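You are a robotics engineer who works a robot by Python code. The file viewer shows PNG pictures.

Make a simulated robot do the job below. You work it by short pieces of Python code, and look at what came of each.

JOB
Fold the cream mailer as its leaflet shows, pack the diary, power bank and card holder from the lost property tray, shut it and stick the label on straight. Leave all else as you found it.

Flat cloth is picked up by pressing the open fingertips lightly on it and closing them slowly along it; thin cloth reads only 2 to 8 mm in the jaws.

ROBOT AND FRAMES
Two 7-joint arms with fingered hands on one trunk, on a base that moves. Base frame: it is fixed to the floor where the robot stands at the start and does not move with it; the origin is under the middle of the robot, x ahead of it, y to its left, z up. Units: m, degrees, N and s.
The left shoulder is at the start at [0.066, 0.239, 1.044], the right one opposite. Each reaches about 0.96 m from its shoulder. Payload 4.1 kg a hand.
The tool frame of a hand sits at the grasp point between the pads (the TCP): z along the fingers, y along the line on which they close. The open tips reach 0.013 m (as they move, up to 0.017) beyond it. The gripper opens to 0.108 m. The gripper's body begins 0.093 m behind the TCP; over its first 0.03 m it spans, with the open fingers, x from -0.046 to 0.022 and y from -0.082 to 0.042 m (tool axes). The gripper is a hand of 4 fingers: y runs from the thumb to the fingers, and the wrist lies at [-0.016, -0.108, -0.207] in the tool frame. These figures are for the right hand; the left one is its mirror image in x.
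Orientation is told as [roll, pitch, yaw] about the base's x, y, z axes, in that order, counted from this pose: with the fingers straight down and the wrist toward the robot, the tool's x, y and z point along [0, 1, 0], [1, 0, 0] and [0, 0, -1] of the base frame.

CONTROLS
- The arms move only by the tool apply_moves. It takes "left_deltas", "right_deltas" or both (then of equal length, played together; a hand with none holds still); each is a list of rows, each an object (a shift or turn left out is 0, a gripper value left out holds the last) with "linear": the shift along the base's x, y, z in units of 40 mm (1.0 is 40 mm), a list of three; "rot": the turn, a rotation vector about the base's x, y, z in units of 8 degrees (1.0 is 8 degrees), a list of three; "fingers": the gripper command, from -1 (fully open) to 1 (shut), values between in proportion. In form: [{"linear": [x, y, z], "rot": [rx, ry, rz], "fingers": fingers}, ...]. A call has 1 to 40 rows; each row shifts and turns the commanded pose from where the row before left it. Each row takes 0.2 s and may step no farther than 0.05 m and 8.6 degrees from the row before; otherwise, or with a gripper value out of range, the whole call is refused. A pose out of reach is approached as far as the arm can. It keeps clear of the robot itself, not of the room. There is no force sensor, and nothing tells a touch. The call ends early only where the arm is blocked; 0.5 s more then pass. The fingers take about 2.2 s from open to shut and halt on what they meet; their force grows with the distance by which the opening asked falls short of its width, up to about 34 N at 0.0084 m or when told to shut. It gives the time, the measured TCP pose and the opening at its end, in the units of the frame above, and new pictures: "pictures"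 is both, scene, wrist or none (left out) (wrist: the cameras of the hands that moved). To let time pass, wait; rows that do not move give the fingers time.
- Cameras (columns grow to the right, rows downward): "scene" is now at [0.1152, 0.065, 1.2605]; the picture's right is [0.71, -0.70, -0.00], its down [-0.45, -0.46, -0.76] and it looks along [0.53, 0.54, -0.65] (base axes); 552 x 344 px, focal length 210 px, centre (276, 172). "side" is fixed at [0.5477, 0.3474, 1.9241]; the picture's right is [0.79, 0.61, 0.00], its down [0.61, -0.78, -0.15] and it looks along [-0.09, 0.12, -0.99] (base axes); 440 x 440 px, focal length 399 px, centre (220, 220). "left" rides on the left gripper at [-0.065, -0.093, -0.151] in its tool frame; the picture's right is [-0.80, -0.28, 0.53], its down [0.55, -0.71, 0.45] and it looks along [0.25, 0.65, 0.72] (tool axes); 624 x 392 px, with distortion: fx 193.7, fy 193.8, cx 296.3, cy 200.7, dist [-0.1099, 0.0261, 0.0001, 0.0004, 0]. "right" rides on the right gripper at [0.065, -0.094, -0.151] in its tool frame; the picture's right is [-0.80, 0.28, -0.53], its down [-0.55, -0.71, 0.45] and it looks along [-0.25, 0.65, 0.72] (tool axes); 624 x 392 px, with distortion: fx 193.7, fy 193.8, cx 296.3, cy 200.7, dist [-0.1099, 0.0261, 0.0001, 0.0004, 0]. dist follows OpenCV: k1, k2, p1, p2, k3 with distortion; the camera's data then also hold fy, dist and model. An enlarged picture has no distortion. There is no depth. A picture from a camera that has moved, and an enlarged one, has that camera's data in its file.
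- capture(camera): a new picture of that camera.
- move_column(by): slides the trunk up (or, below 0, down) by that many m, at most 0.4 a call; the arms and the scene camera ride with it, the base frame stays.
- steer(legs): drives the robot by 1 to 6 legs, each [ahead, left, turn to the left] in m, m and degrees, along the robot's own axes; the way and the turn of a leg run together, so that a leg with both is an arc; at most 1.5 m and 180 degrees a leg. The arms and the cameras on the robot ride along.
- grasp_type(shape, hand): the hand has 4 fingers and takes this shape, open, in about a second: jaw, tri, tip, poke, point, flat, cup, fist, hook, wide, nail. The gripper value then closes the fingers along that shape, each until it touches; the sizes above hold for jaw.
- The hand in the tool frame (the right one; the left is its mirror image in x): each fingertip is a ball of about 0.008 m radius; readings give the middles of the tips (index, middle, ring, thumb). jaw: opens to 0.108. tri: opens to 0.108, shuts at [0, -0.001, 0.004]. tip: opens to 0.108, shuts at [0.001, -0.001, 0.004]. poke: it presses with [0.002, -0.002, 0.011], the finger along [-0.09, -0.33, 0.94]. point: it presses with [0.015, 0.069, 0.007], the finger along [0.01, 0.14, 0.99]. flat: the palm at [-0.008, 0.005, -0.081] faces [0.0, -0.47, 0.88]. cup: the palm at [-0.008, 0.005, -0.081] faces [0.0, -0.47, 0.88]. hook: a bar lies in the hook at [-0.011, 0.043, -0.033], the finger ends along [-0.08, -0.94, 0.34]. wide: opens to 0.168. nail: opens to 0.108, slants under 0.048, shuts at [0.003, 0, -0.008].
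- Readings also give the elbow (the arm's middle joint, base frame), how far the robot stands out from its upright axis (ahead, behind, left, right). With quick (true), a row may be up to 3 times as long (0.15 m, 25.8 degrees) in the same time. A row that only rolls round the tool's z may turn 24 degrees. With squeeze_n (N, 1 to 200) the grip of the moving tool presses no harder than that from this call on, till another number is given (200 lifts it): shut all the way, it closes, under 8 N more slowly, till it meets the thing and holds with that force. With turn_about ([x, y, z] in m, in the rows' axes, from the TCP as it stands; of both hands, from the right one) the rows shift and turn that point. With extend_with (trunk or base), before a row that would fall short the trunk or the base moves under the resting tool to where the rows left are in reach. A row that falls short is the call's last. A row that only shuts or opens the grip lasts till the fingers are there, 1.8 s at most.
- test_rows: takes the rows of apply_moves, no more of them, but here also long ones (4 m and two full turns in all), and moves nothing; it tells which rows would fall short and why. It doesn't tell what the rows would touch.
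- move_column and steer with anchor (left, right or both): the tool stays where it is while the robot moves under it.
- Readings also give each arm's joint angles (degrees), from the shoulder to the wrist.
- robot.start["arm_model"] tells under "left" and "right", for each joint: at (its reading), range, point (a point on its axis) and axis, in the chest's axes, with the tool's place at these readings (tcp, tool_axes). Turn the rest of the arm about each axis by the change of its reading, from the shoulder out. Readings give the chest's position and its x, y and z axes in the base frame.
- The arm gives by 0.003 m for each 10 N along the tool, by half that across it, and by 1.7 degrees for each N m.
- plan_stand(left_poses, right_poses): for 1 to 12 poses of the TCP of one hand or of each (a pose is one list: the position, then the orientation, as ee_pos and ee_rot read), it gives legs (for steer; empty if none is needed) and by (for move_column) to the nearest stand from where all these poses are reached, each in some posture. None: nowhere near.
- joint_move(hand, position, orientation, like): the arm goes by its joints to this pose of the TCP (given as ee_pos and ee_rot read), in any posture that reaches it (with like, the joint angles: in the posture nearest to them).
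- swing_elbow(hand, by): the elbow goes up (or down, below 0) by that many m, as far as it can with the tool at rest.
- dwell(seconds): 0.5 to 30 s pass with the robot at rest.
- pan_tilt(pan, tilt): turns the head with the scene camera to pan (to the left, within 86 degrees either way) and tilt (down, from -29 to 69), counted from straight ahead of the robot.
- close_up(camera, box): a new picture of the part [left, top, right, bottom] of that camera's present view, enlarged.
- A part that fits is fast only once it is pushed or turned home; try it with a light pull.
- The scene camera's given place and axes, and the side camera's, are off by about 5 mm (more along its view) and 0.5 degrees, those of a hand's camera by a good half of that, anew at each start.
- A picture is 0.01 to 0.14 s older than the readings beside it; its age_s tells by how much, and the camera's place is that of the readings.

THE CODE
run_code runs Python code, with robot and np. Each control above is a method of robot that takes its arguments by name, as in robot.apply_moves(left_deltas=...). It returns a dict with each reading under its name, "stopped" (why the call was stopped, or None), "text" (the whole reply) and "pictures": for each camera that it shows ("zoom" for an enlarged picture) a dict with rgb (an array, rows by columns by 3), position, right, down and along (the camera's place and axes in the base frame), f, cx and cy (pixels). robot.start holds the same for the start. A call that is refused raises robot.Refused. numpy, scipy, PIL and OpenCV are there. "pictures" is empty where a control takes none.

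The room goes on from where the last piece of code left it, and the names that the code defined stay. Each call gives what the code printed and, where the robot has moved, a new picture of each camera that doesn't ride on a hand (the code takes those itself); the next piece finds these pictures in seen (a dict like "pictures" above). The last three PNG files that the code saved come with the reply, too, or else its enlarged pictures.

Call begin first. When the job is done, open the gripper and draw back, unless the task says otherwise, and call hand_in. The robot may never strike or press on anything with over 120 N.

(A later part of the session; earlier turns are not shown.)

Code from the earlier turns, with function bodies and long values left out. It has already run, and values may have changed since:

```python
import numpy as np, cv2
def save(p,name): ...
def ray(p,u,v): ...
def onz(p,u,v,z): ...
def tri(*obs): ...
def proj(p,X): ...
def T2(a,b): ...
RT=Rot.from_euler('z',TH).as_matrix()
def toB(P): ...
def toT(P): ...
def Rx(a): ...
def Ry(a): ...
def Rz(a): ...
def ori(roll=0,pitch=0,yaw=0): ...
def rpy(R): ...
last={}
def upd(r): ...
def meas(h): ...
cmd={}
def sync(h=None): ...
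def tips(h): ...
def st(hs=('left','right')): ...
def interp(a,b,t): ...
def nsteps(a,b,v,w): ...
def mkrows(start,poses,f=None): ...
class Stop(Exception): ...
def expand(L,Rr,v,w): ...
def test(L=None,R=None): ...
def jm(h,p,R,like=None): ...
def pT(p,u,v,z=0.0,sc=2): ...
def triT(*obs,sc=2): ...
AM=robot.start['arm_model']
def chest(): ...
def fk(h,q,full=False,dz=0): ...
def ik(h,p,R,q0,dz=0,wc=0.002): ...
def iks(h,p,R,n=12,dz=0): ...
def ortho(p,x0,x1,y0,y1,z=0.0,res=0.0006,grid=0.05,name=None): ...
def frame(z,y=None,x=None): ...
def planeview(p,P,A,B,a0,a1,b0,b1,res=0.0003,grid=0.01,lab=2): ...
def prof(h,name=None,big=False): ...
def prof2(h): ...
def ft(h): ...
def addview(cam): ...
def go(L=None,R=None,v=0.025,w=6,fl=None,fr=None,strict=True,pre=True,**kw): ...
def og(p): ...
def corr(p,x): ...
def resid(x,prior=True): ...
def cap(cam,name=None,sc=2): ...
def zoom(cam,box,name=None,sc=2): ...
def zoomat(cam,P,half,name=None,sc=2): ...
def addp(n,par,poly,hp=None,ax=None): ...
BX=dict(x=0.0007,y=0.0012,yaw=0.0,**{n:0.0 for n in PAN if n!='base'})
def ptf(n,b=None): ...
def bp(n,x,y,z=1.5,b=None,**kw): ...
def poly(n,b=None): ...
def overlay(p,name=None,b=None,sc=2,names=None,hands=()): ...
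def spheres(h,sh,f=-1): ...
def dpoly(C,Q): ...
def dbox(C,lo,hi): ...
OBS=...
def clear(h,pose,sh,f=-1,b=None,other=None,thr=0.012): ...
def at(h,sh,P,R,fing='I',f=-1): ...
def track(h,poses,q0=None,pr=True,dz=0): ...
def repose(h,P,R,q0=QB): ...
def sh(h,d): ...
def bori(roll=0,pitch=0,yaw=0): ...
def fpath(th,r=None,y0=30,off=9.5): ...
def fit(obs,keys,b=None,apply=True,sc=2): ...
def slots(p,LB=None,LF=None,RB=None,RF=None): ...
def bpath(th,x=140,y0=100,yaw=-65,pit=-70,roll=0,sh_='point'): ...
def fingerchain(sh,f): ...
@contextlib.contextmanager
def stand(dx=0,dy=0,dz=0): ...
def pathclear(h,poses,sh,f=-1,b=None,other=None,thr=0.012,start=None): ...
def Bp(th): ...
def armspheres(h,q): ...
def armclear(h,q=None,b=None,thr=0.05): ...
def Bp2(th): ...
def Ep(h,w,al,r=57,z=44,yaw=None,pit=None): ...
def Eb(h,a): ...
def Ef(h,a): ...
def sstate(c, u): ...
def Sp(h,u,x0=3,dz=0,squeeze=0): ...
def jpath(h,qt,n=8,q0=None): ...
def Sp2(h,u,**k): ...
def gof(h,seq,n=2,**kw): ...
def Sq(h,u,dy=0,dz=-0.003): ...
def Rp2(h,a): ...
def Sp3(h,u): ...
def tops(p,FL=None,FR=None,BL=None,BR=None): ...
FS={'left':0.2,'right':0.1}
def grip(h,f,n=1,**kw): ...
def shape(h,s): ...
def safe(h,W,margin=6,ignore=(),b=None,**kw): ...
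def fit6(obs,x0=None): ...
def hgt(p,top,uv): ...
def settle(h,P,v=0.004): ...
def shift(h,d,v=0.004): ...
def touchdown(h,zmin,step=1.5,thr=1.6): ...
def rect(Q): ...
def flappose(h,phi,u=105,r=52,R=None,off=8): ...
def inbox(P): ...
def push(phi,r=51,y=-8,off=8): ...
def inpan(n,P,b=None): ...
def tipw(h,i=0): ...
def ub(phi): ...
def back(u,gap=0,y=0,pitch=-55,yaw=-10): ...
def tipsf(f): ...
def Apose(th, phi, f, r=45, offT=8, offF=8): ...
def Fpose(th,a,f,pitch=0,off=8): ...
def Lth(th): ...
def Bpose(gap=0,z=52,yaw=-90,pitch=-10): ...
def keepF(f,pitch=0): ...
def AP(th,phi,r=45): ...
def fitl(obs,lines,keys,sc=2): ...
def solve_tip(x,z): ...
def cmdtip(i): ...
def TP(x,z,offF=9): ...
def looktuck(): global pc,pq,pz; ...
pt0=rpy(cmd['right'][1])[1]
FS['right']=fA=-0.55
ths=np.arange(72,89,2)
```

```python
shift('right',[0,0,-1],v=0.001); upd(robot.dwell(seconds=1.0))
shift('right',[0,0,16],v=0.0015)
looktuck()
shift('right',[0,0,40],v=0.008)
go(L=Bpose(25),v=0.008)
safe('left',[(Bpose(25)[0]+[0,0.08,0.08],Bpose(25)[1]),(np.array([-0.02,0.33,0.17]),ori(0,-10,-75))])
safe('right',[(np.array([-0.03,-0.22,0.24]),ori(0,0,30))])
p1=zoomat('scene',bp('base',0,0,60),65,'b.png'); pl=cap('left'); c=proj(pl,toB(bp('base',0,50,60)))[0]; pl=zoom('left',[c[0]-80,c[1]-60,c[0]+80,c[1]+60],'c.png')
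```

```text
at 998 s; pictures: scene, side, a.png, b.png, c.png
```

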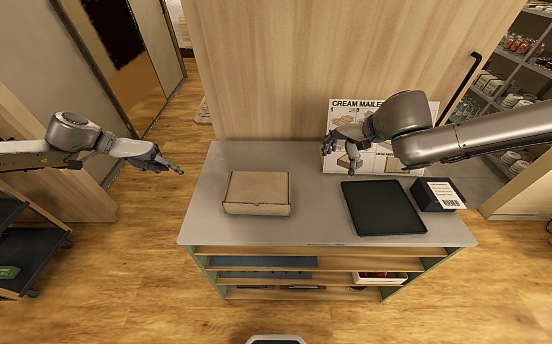

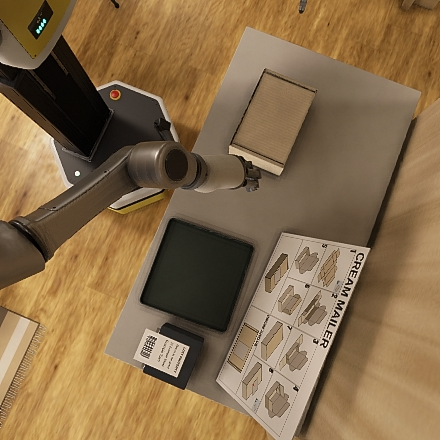

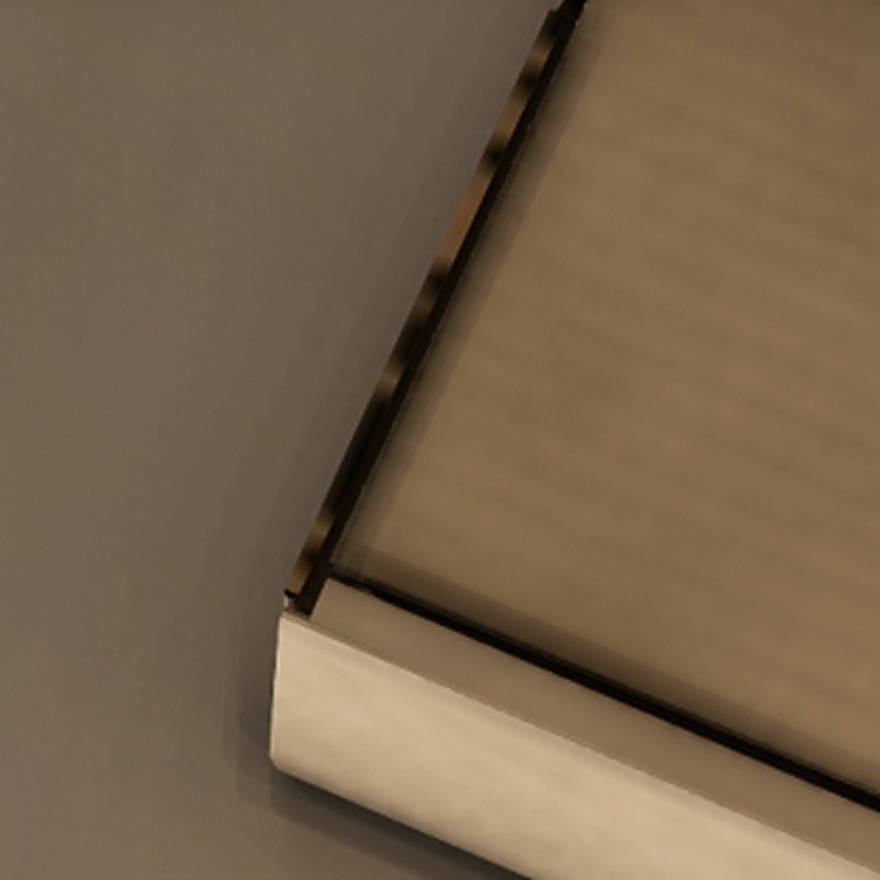

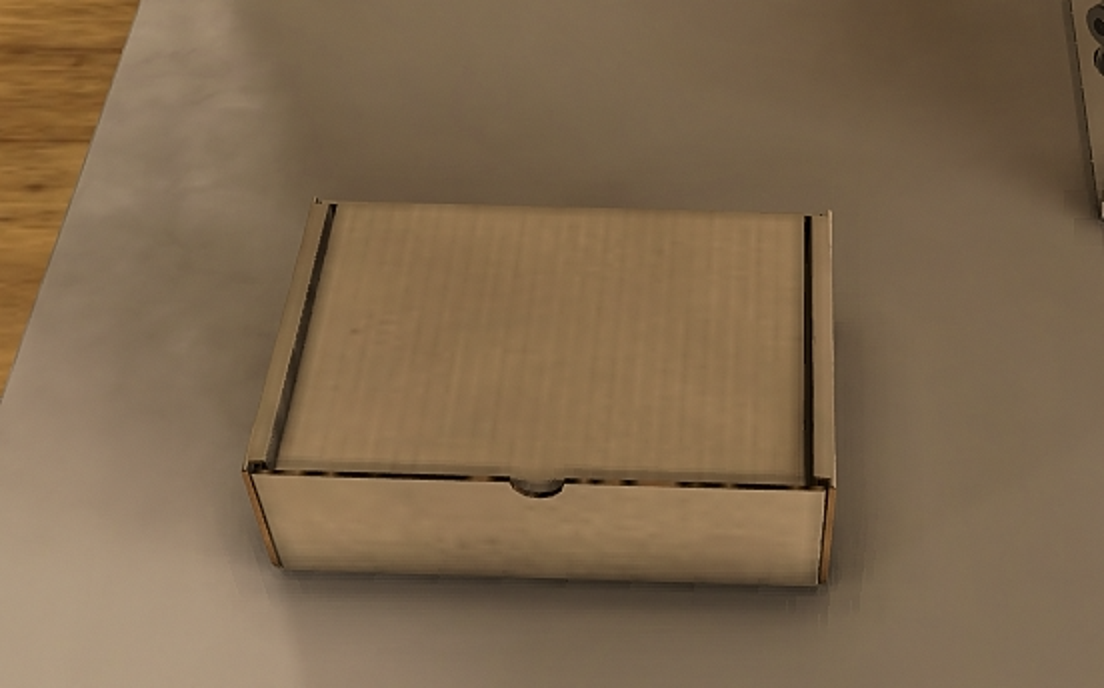

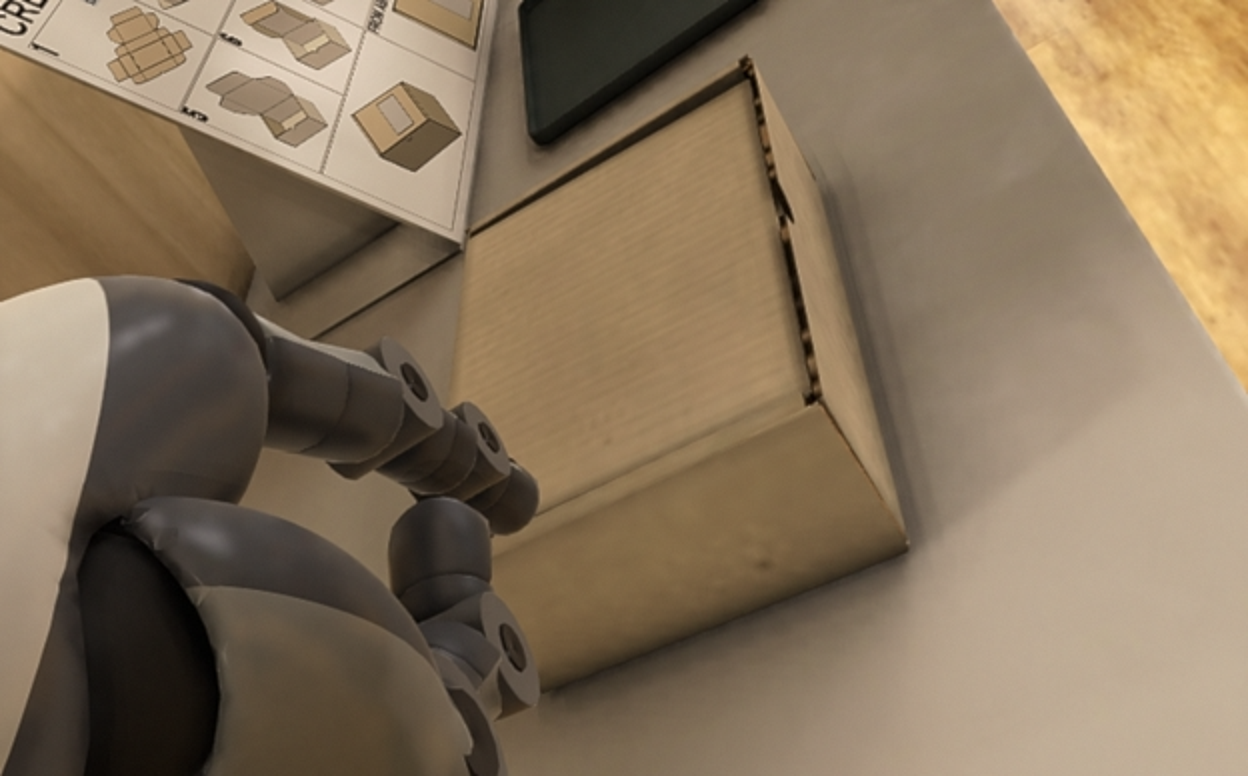

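```python
safe('left',[(np.array([-0.12,0.42,0.27]),ori(0,-10,-60))])
safe('right',[(np.array([-0.06,0.02,0.27]),ori(0,0,30))])
r=upd(robot.steer(legs=[[-0.04,-0.30,0]])); print(r['stopped']); sync(); print(toT(np.array(last['chest position'])))
safe('right',[(np.array([-0.06,-0.15,0.22]),ori(0,0,45))]); st()
pA=zoomat('scene',[0.17,-0.555,0.06],32,'a.png'); pB=zoomat('scene',[-0.02,-0.65,0.07],36,'b.png'); ps=zoomat('side',[-0.02,-0.65,0.08],42,'c.png')
```

```text
None
[-0.6425 -0.344   0.4541]
left pos [-159.4024  112.0954  270.8   ] rpy [  0.   -9.8 -60.2] err [-0.3 -0.2  0.1] [0. 0. 0.] w 0.0 point J [70.1, 108.6, -98.0, 101.6, -19.4, 47.5, 86.5]
right pos [ -59.6875 -150.9635  220.6   ] rpy [-0.2  0.3 44.7] err [ 0.3 -1.   0.6] [-0.4  0.1 -0.3] w 0.0852 jaw J [104.2, 21.8, -103.4, 101.8, 56.2, -41.5, 79.3]
at 1007 s; pictures: scene, side, a.png, b.png, c.png
```

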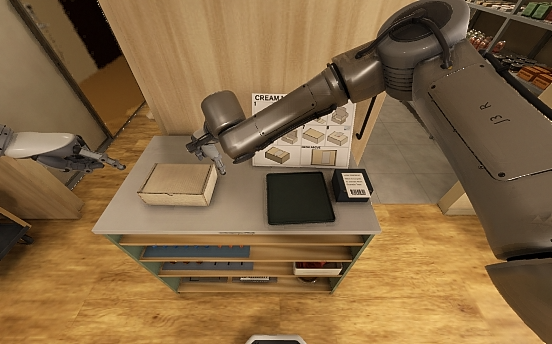

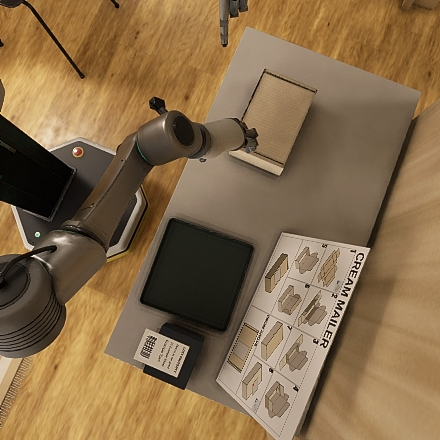

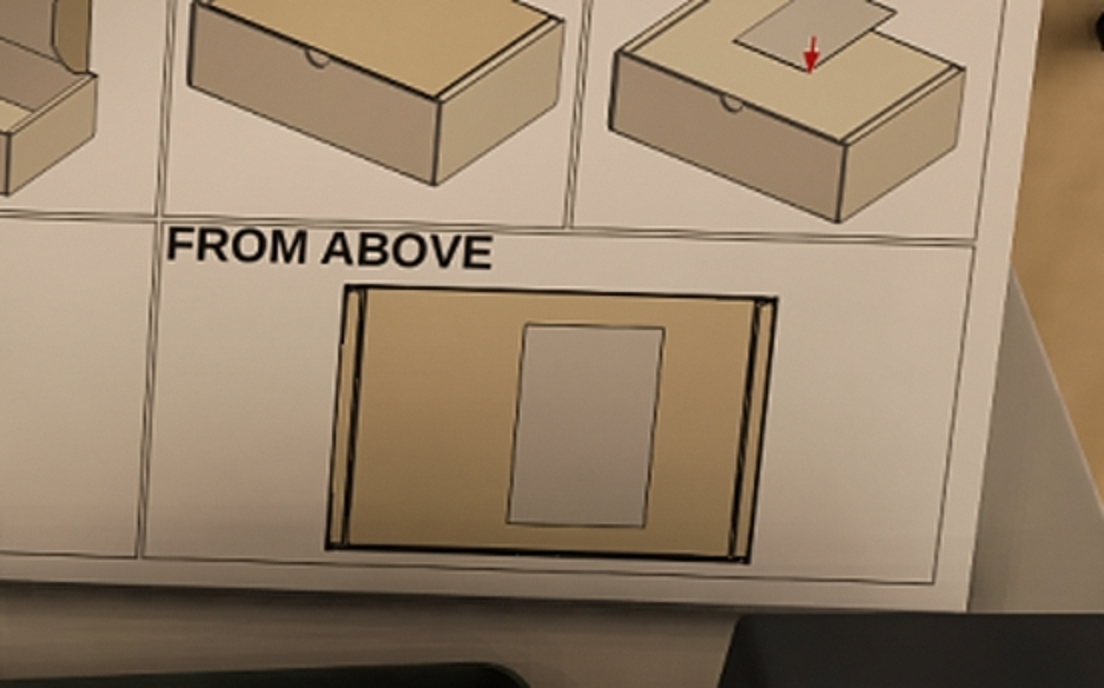

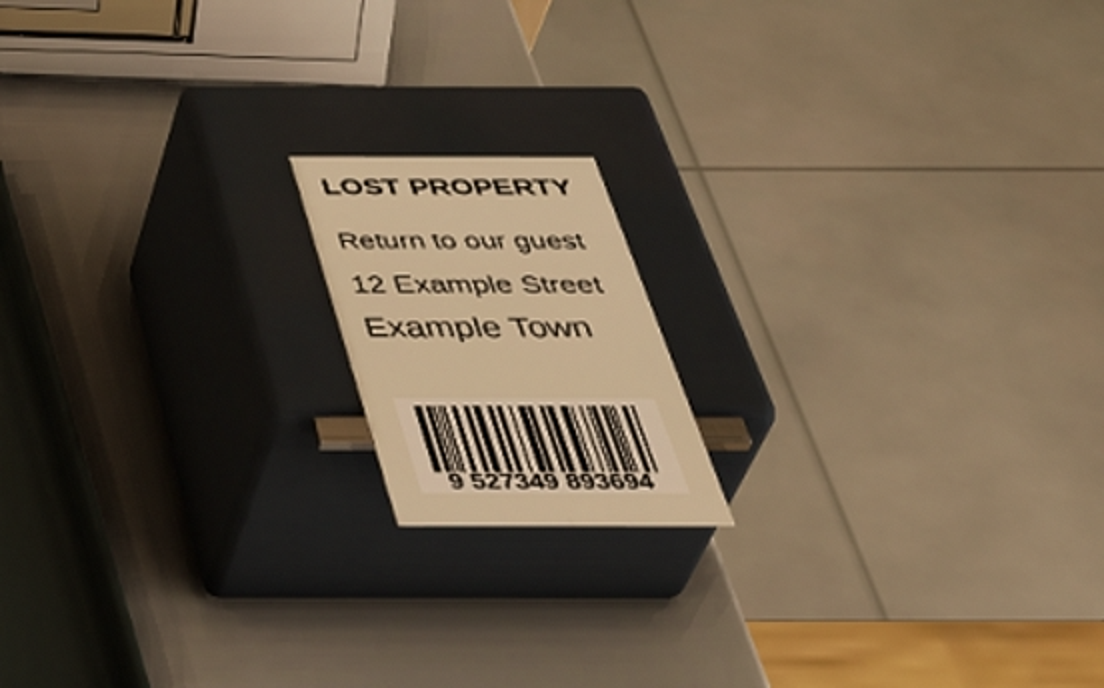

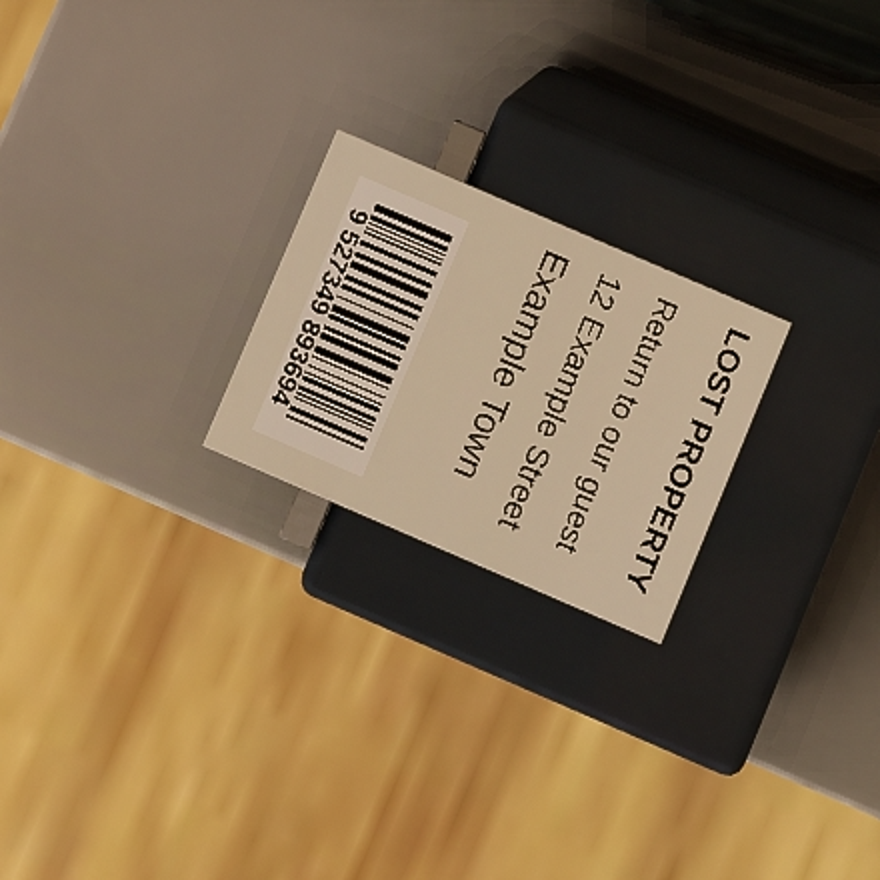

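```python
Hh=cv2.getPerspectiveTransform(np.float32([(345,285),(778,297),(749,563),(326,549)]),np.float32([(77.5,120),(77.5,-120),(-77.5,-120),(-77.5,120)]))
Lq=cv2.perspectiveTransform(np.float32([[(526,323),(665,328),(643,527),(507,522)]]),Hh)[0]; print(Lq.round(1),Lq.mean(0))
Q=[]
for a,b in (((337,130),(398,526)),((791,323),(289,157)),((661,644),(594,158)),((203,444),(735,525))):
    x,e=triT((ps,*a),(pB,*b)); Q.append(x); print((x*1000).round(1),e)
LB=rect(Q); print(LB)
for n,a,b in (('bar L front',(456,122),(318,437)),('bar R front',(281,538),(751,437)),('body FR top',(303,590),(776,412)),('body BR top',(742,776),(643,88))): print(n,triT((ps,*a),(pB,*b)))
print('body front bottom',pT(pB,215,597,0),pT(pB,680,597,0))
print('body top front edge',pT(ps,487,135,0.08),pT(ps,330,503,0.08))
```

```text
[[ 58.6  17.6]
 [ 58.  -59.6]
 [-58.2 -58.4]
 [-57.9  18.4]] [  0.1451 -20.517 ]
[ -73.1 -597.6   73.8] [0. 0.]
[  41.2 -596.8   74.4] [0.1 0.1]
[  41.6 -673.4   73.9] [0.3 0.3]
[ -72.9 -673.4   74.4] [0.3 0.3]
{'c': array([-0.0158, -0.6353,  0.0741]), 'dx': np.float64(0.11439544302837915), 'dy': np.float64(0.07620688329755197), 'yaw': np.float64(0.2452918986322572)}
bar L front (array([-0.0482, -0.585 ,  0.0746]), array([0.2, 0.2]))
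bar R front (array([-0.0477, -0.6851,  0.0746]), array([0.1, 0.1]))
body FR top (array([-0.0386, -0.6942,  0.0726]), array([0.2, 0.2]))
body BR top (array([ 0.0699, -0.6942,  0.0704]), array([1., 1.]))
body front bottom [-0.0402 -0.5782  0.    ] [-0.0396 -0.6946  0.    ]
body top front edge [-0.04   -0.5842  0.08  ] [-0.04   -0.6724  0.08  ]
at 1007 s; pictures: none, as the robot has not moved
```

```python
OBS['disp']=((-0.040,-0.695,0),(0.07,-0.577,0.074)); OBS['bar']=((-0.048,-0.686,0.069),(-0.04,-0.584,0.074)); OBS['tray']=((-0.145,-0.56,0),(0.115,-0.3,0.013))
print(fk('right',last['right_joint angles'],True)[2].round(3)); m=AM['right']; print(np.array(m['tool_axes'])@np.array(m['axis'][6]))
Rl=ori(0,-75,0)
Ppick=(np.array([-0.0635,-0.6353,0.074])-Rl@[0,0,0.004],Rl)
print(clear('right',Ppick,'tri',0.6,thr=0.05)); print(clear('right',Ppick,'tri',1,thr=0.05))
for dx,dy,dz in ((0,0,0),(-0.08,-0.05,-0.15),(-0.12,-0.05,-0.25)):
    with stand(dx,dy,dz):
        print('stand',dx,dy,dz); iks('right',*Ppick,n=10)
print(robot.plan_stand(right_poses=[[*map(float,toB(Ppick[0])),*map(float,rpy(RT@Rl))]])['text'])
```

```text
[[-0.577 -0.512  0.452]
 [-0.556 -0.578  0.478]
 [-0.445 -0.578  0.508]
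 [-0.182 -0.553  0.562]
 [-0.158 -0.458  0.511]
 [-0.128 -0.24   0.431]
 [-0.104 -0.217  0.388]]
[0.     0.6018 0.7986]
{'table': ('T1', 40), 'disp': ('I3', 17), 'bar': ('I3', 12)}
{'table': ('wrist', 48), 'disp': ('I3', 15), 'bar': ('I3', 7)}
stand 0 0 0
[ 26.  56. -79. 111. 100.  85. -58.] margin 30 elbow [-0.43 -0.88  0.25]
[ -11.   -7.   20.  108.  124.  -28. -120.] margin 16 elbow [-0.62 -0.55  0.07]
[-10.  -7.   6.  94. -23.  30.  18.] margin 16 elbow [-0.61 -0.54  0.07]
[ -7. -14.  16.  91. -40.  36.  31.] margin 9 elbow [-0.59 -0.5   0.08]
[  67.  -23.  140.  110.   66. -110. -114.] margin 0 elbow [-0.29 -0.4   0.26]
stand -0.08 -0.05 -0.15
[ 10.  36. -29. 101. -90. -38. 120.] margin 43 elbow [-0.56 -0.84 -0.01]
[  8.  35. -22. 123. 119.  36. -96.] margin 21 elbow [-0.58 -0.84 -0.01]
[  3.  -7.   1. 106. -33.   4.  26.] margin 16 elbow [-0.61 -0.59 -0.08]
stand -0.12 -0.05 -0.25
[ 16.  26. -18. 105. -68. -27.  89.] margin 39 elbow [-0.56 -0.79 -0.12]
[ 25.  50. -29. 125. 138.  52. -98.] margin 19 elbow [-0.52 -0.91 -0.01]
[  15.   -6.   17.  106. -120.   16.  117.] margin 17 elbow [-0.57 -0.6  -0.16]
[ 108.  -21.  145.  124.   37.  -96. -116.] margin 2 elbow [-0.37 -0.39  0.23]
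legs: []
by: 0.0
at 1007 s; pictures: scene, side
```

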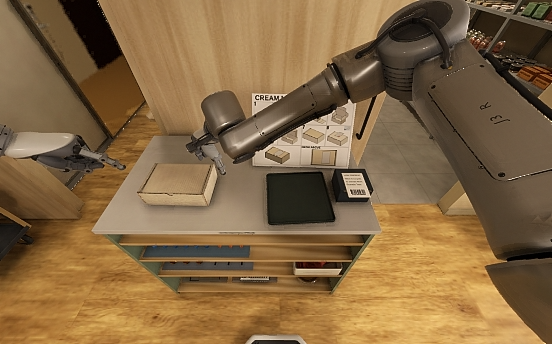

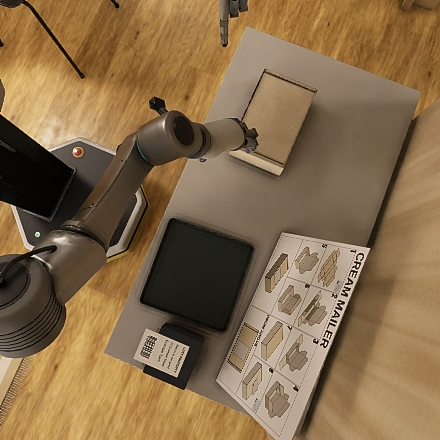

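```python
r=upd(robot.steer(legs=[[-0.09,0,0]])); print(r['stopped']); sync()
r=upd(robot.move_column(by=-0.08)); sync(); print(toT(np.array(last['chest position'])))
shape('right','tri'); grip('right',0.55,n=3,squeeze_n=200); print(ft('right')); st()
Ppre=(Ppick[0]+[-0.045,0,0],Rl)
W=[(np.array([-0.07,-0.35,0.17]),ori(0,-10,20)),(np.array([-0.06,-0.50,0.16]),ori(0,-40,5)),(np.array([-0.10,-0.60,0.13]),ori(0,-65,0)),(Ppre[0]+[-0.005,0,0.02],Rl),Ppre]
qs=track('right',W+[Ppick]); print([armclear('right',q,thr=0.1) for q in qs])
print(pathclear('right',W,'tri',0.55,thr=0.04))
test(R=W+[Ppick]);
```

```text
None
[-0.735  -0.3436  0.3715]
[[  8.2  19.1   4.1]
 [ -9.1  19.4   3.6]
 [-27.2  -7.1 -59.6]
 [ -0.7 -19.9   3.3]]
left pos [-248.7327  112.6868  191.9   ] rpy [  0.   -9.9 -60.3] err [-0.3 -0.4  0.3] [-0.   0.1 -0. ] w 0.0 point J [72.1, 108.5, -99.9, 101.4, -19.4, 47.6, 86.5]
right pos [-150.0829 -148.9454  141.6   ] rpy [ 0.2  0.1 44.9] err [0.2 0.9 0.2] [0. 0. 0.] w 0.024 tri J [104.2, 21.8, -103.4, 101.7, 56.3, -41.3, 79.3]
[-0.07 -0.35  0.17] [  0. -10.  20.] [ 75.  43. -77. 114.  36. -68.  77.] minmargin 30 err 0.0 elb [-0.3  -0.74  0.35]
[-0.06 -0.5   0.16] [  0. -40.   5.] [ 35.  44. -51. 119. -16. -66.  74.] minmargin 24 err 0.0 elb [-0.44 -0.81  0.16]
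[-0.1  -0.6   0.13] [  0. -65.   0.] [  6.  37. -28. 108. -71. -36. 101.] minmargin 28 err 0.0 elb [-0.6  -0.8   0.06]
[-0.117 -0.635  0.095] [  0. -75.   0.] [  9.  49. -40.  99. -92. -52. 134.] minmargin 38 err 0.0 elb [-0.59 -0.86  0.12]
[-0.112 -0.635  0.075] [  0. -75.   0.] [ 13.  51. -48.  95. -91. -58. 137.] minmargin 35 err 0.0 elb [-0.57 -0.87  0.13]
[-0.067 -0.635  0.075] [  0. -75.   0.] [ 18.  49. -49.  88. -90. -56. 140.] minmargin 32 err 0.0 elb [-0.54 -0.85  0.13]
[{}, {}, {}, {}, {}, {'table': (7, 77)}]
{}
every row is in reach
right fingertips at the last pose, as now bent (base frame): [[0.502, 0.12, 0.943], [0.507, 0.102, 0.944], [0.445, 0.067, 0.934], [0.494, 0.107, 0.905]]
at 1015 s; pictures: scene, side
```

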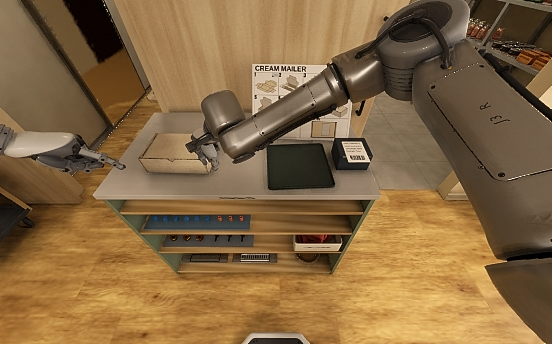

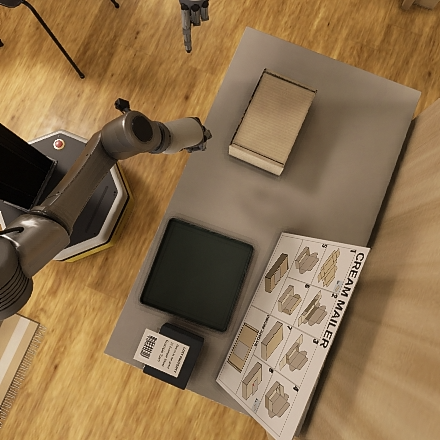

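```python
safe('right',W[:2],margin=15); st(['right']); print(armclear('right',thr=0.12))
safe('right',W[2:3],margin=15); st(['right']); print(armclear('right',thr=0.12), toT(np.array(last['right_elbow'])))
if last['right_joint angles'][6]>135:
    upd(robot.swing_elbow(hand='right',by=-0.10)); sync('right'); st(['right'])
safe('right',W[3:],margin=15,v=0.012); st(['right']); print(armclear('right',thr=0.12))
pB=zoomat('scene',[-0.09,-0.635,0.07],50,'a.png'); ps=zoomat('side',[-0.06,-0.635,0.08],50,'b.png'); pc=cap('right','c.png')
```

```text
right pos [ -60.634  -501.1065  161.4   ] rpy [  0.2 -40.3   5.2] err [-0.6 -1.1  1.4] [ 0.2 -0.3  0.3] w 0.0239 tri J [75.8, 60.7, -105.2, 121.1, -16.4, -71.3, 120.4]
{}
right pos [-101.7197 -600.0186  131.3   ] rpy [  0.4 -65.3  -0.1] err [-1.7 -0.   1.3] [ 0.2 -0.3  0.3] w 0.0239 tri J [58.9, 64.4, -107.6, 111.7, -53.1, -87.3, 135.6]
{} [-0.415  -0.8799  0.3159]
right pos [-102.0844 -601.3703  132.5   ] rpy [  0.  -64.9  -0.1] err [0. 0. 0.] [0. 0. 0.] w 0.0239 tri J [32.6, 62.3, -71.4, 111.4, -60.7, -69.2, 121.6]
right pos [-112.3867 -634.9458   73.7   ] rpy [ -1.1 -75.3   0.9] err [-0.   0.4 -1.3] [-0.3 -0.3 -0.2] w 0.0239 tri J [27.4, 58.7, -72.3, 95.7, -79.5, -74.3, 138.5]
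{}
at 1023 s; pictures: scene, side, a.png, b.png, c.png
```

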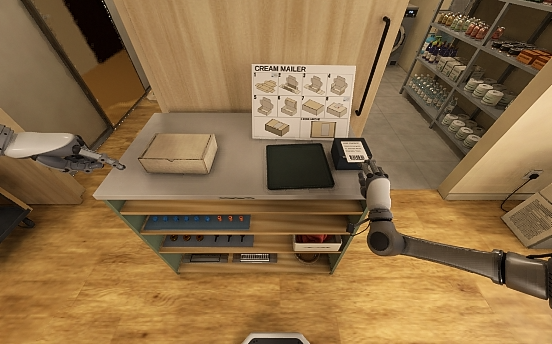

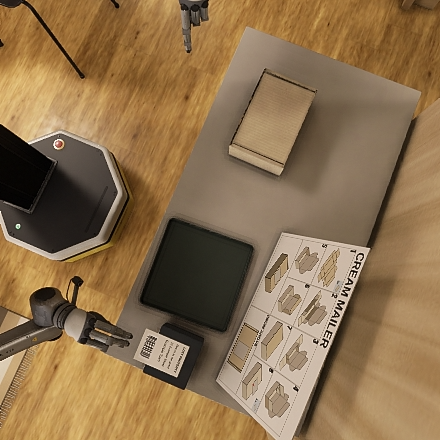

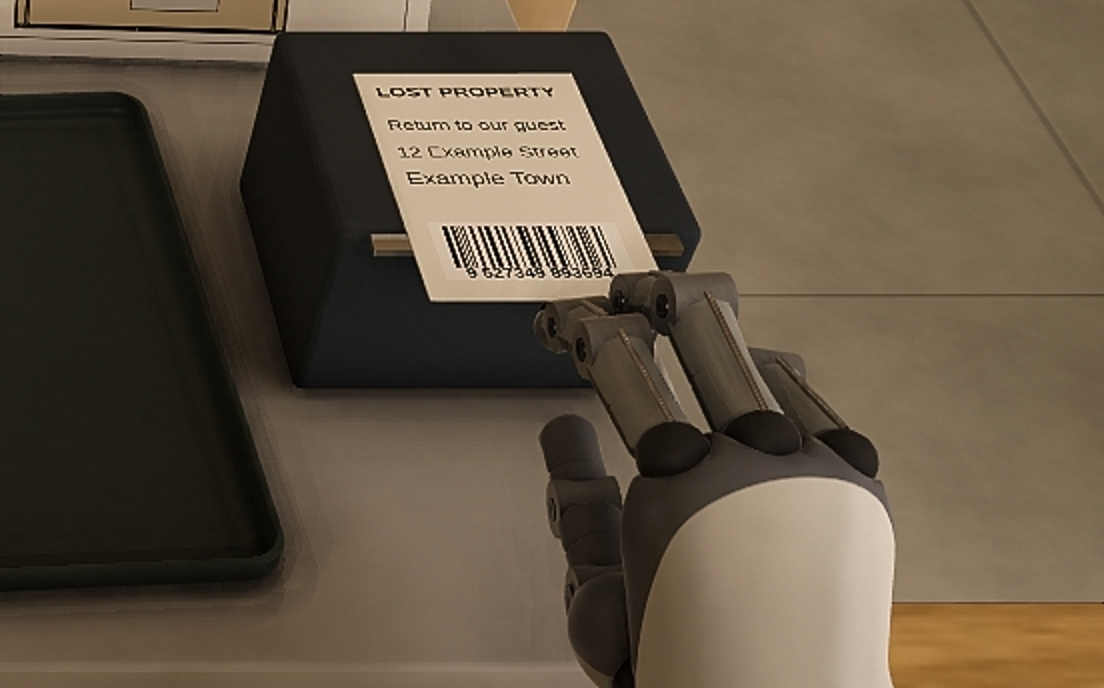

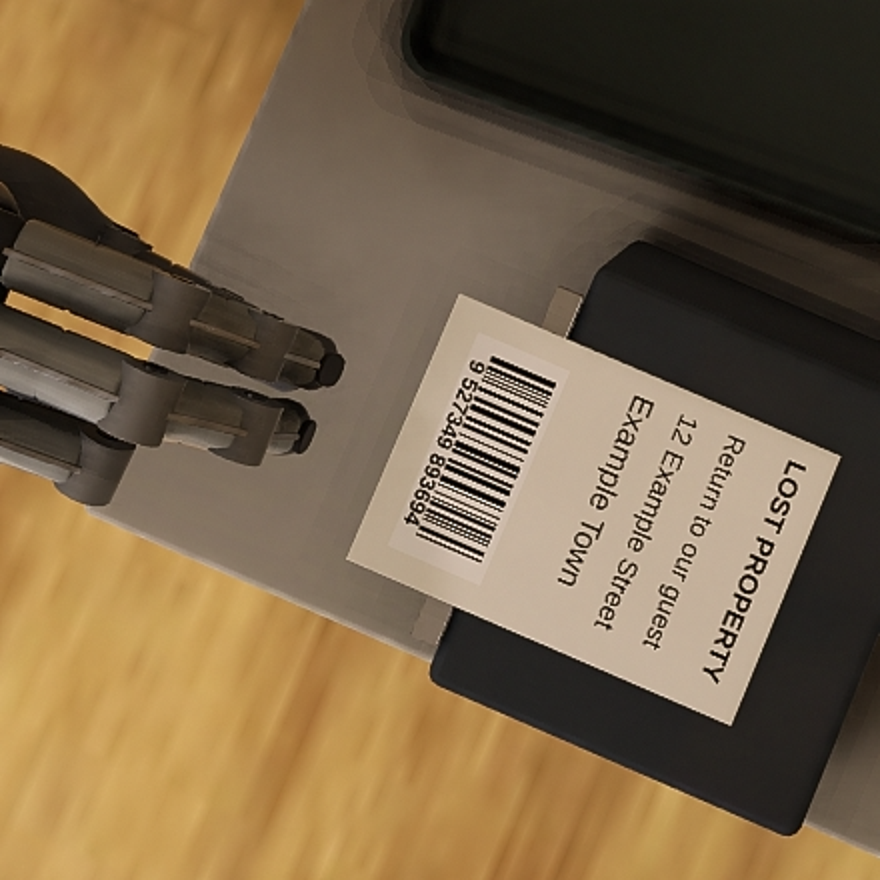

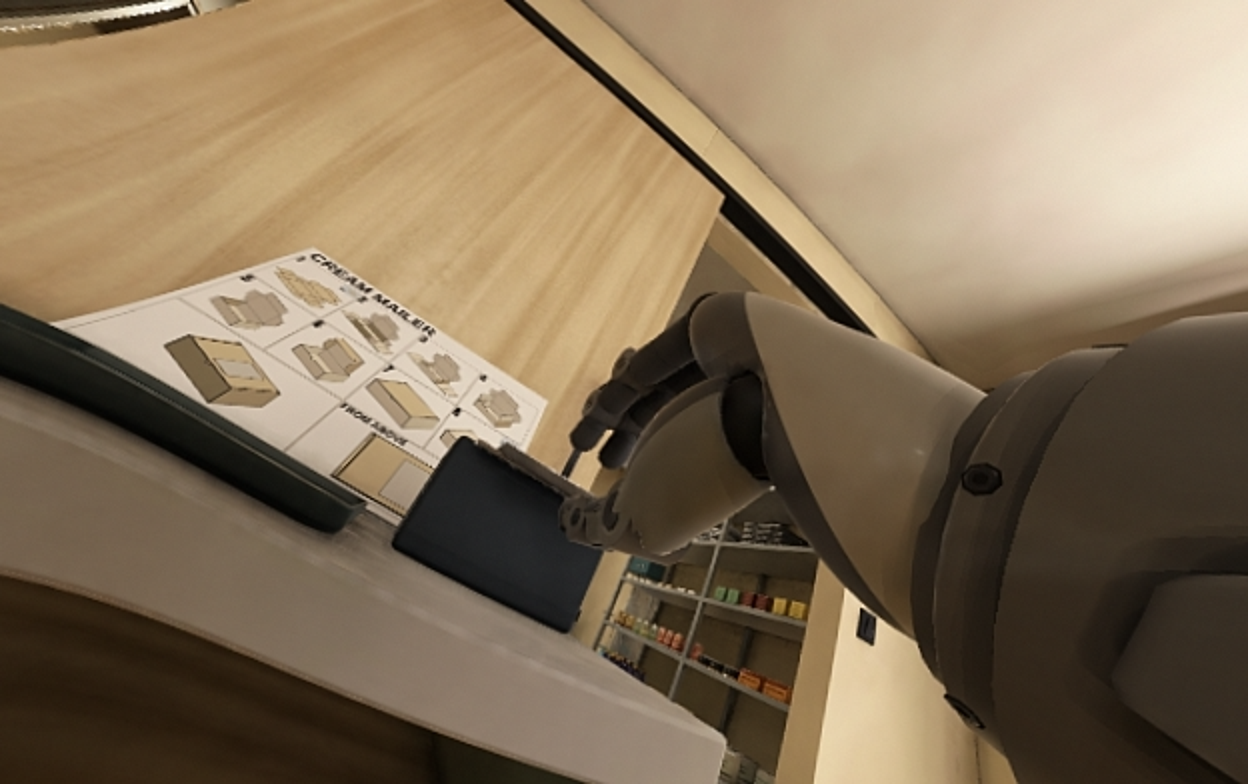

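```python
Rl=ori(0,-80,0)
Ppick=(np.array([-0.0595,-0.6353,0.075])-Rl@[0,0,0.004],Rl)
print(clear('right',Ppick,'tri',0.55,thr=0.05))
safe('right',[(Ppick[0]+[-0.035,0,0],Rl),Ppick],margin=5,v=0.005); st(['right']); print(armclear('right',thr=0.12))
print([ (tipw('right',i)*1000).round(1) for i in (0,1,3)])
pB=zoomat('scene',[-0.06,-0.635,0.07],35,'a.png'); ps=zoomat('side',[-0.04,-0.635,0.08],42,'b.png'); pc=zoom('right',[220,170,340,290],'c.png')
```

```text
{'table': ('T1', 34), 'disp': ('T3', 16), 'bar': ('T3', 13)}
right pos [ -62.898  -633.4874   74.9   ] rpy [  0.5 -80.   -0.4] err [ 0.5  1.8 -0.8] [ 0.1 -0.   0.1] w 0.0239 tri J [31.7, 53.7, -72.1, 84.2, -82.2, -74.4, 145.0]
{'table': (7, 66), 'tray': (19, 116)}
[array([ -55.6, -625.3,   93. ]), array([ -56. , -642.6,   93.4]), array([ -63.1, -634.2,   54.7])]
at 1025 s; pictures: scene, side, a.png, b.png, c.png
```

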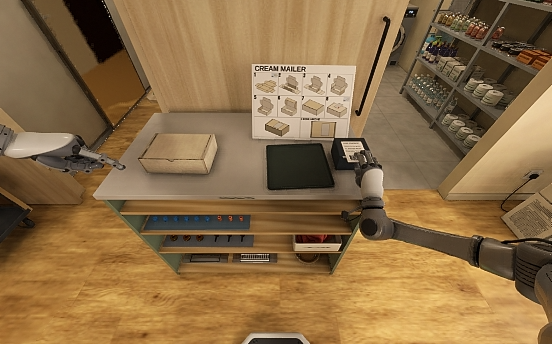

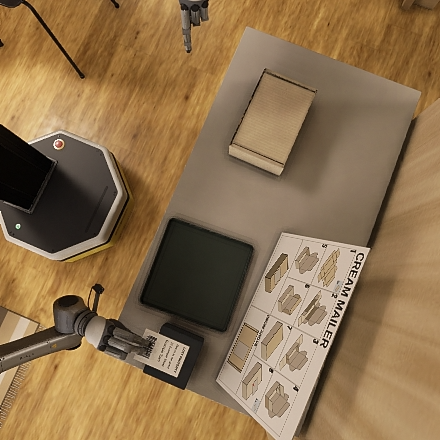

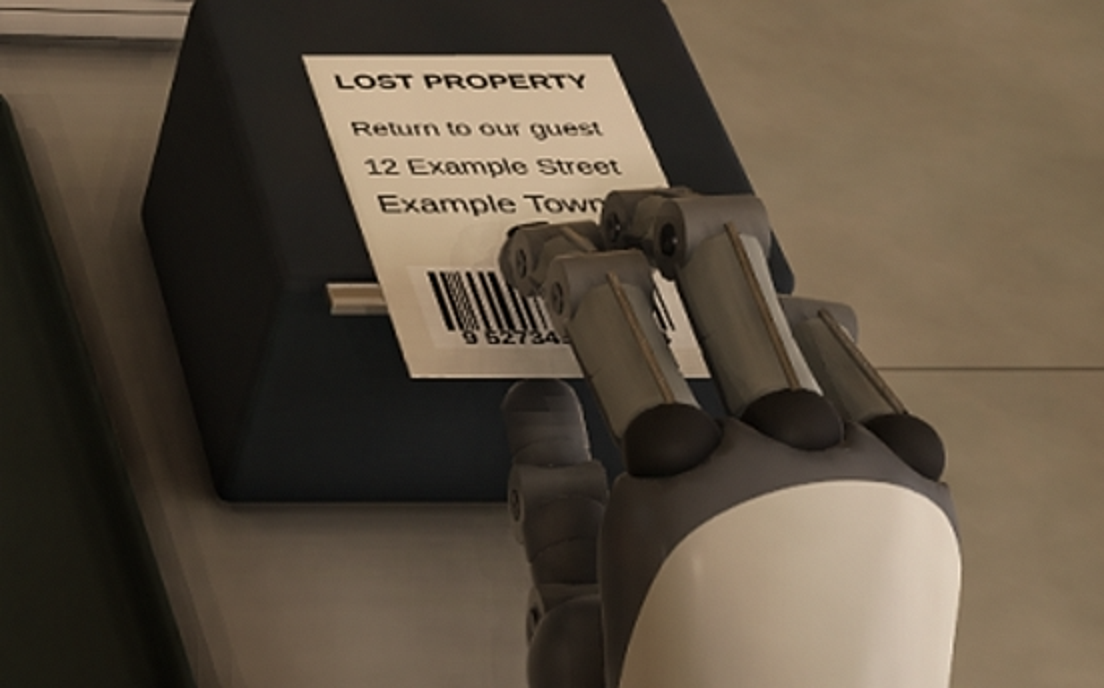

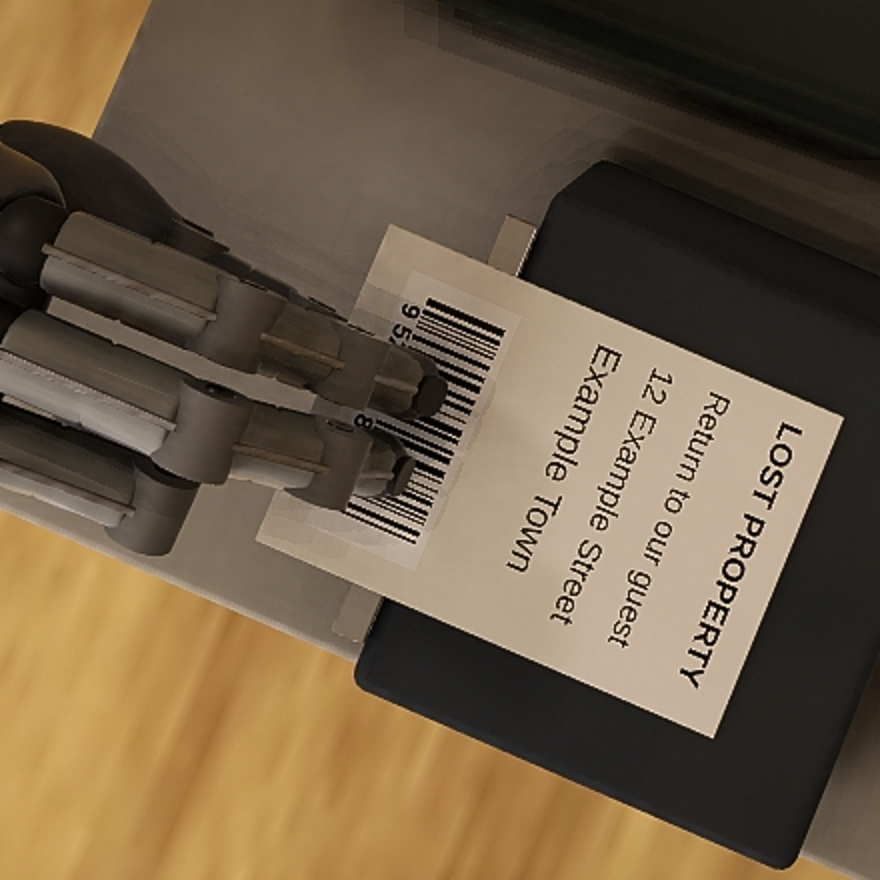

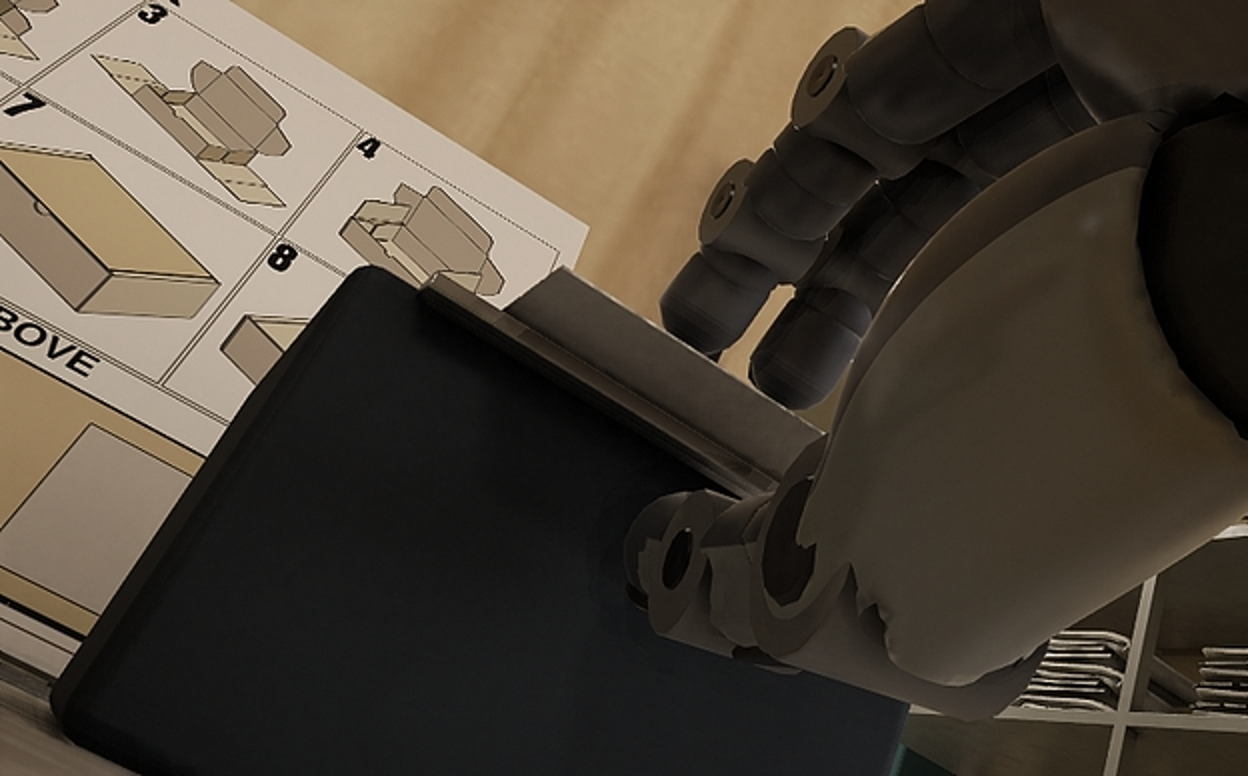

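```python
shift('right',[0.5,-1,0.8],v=0.002)
grip('right',0.8,n=2)
grip('right',1,n=4,squeeze_n=15)
upd(robot.dwell(seconds=0.6))
print(ft('right')); st(['right']); print([ (tipw('right',i)*1000).round(1) for i in (0,1,3)])
pB=zoomat('scene',[-0.04,-0.635,0.07],35,'a.png'); ps=zoomat('side',[-0.04,-0.635,0.08],42,'b.png'); pc=zoom('right',[220,170,340,290],'c.png')
```

```text
[[  9.5   5.3   3.9]
 [ -8.7   6.1   3.3]
 [-26.6  -4.9 -70.6]
 [  0.5  -5.3   1.7]]
right pos [ -60.2361 -635.1379   74.4   ] rpy [  0.2 -79.9  -0.2] err [ 2.7  1.2 -2.1] [ 0.   0.1 -0. ] w 0.0001 tri J [31.8, 53.8, -72.0, 84.2, -82.2, -74.2, 145.0]
[array([ -55.5, -625.6,   78.9]), array([ -55.9, -643.8,   79.8]), array([ -59.5, -634.6,   68.9])]
at 1029 s; pictures: scene, side, a.png, b.png, c.png
```

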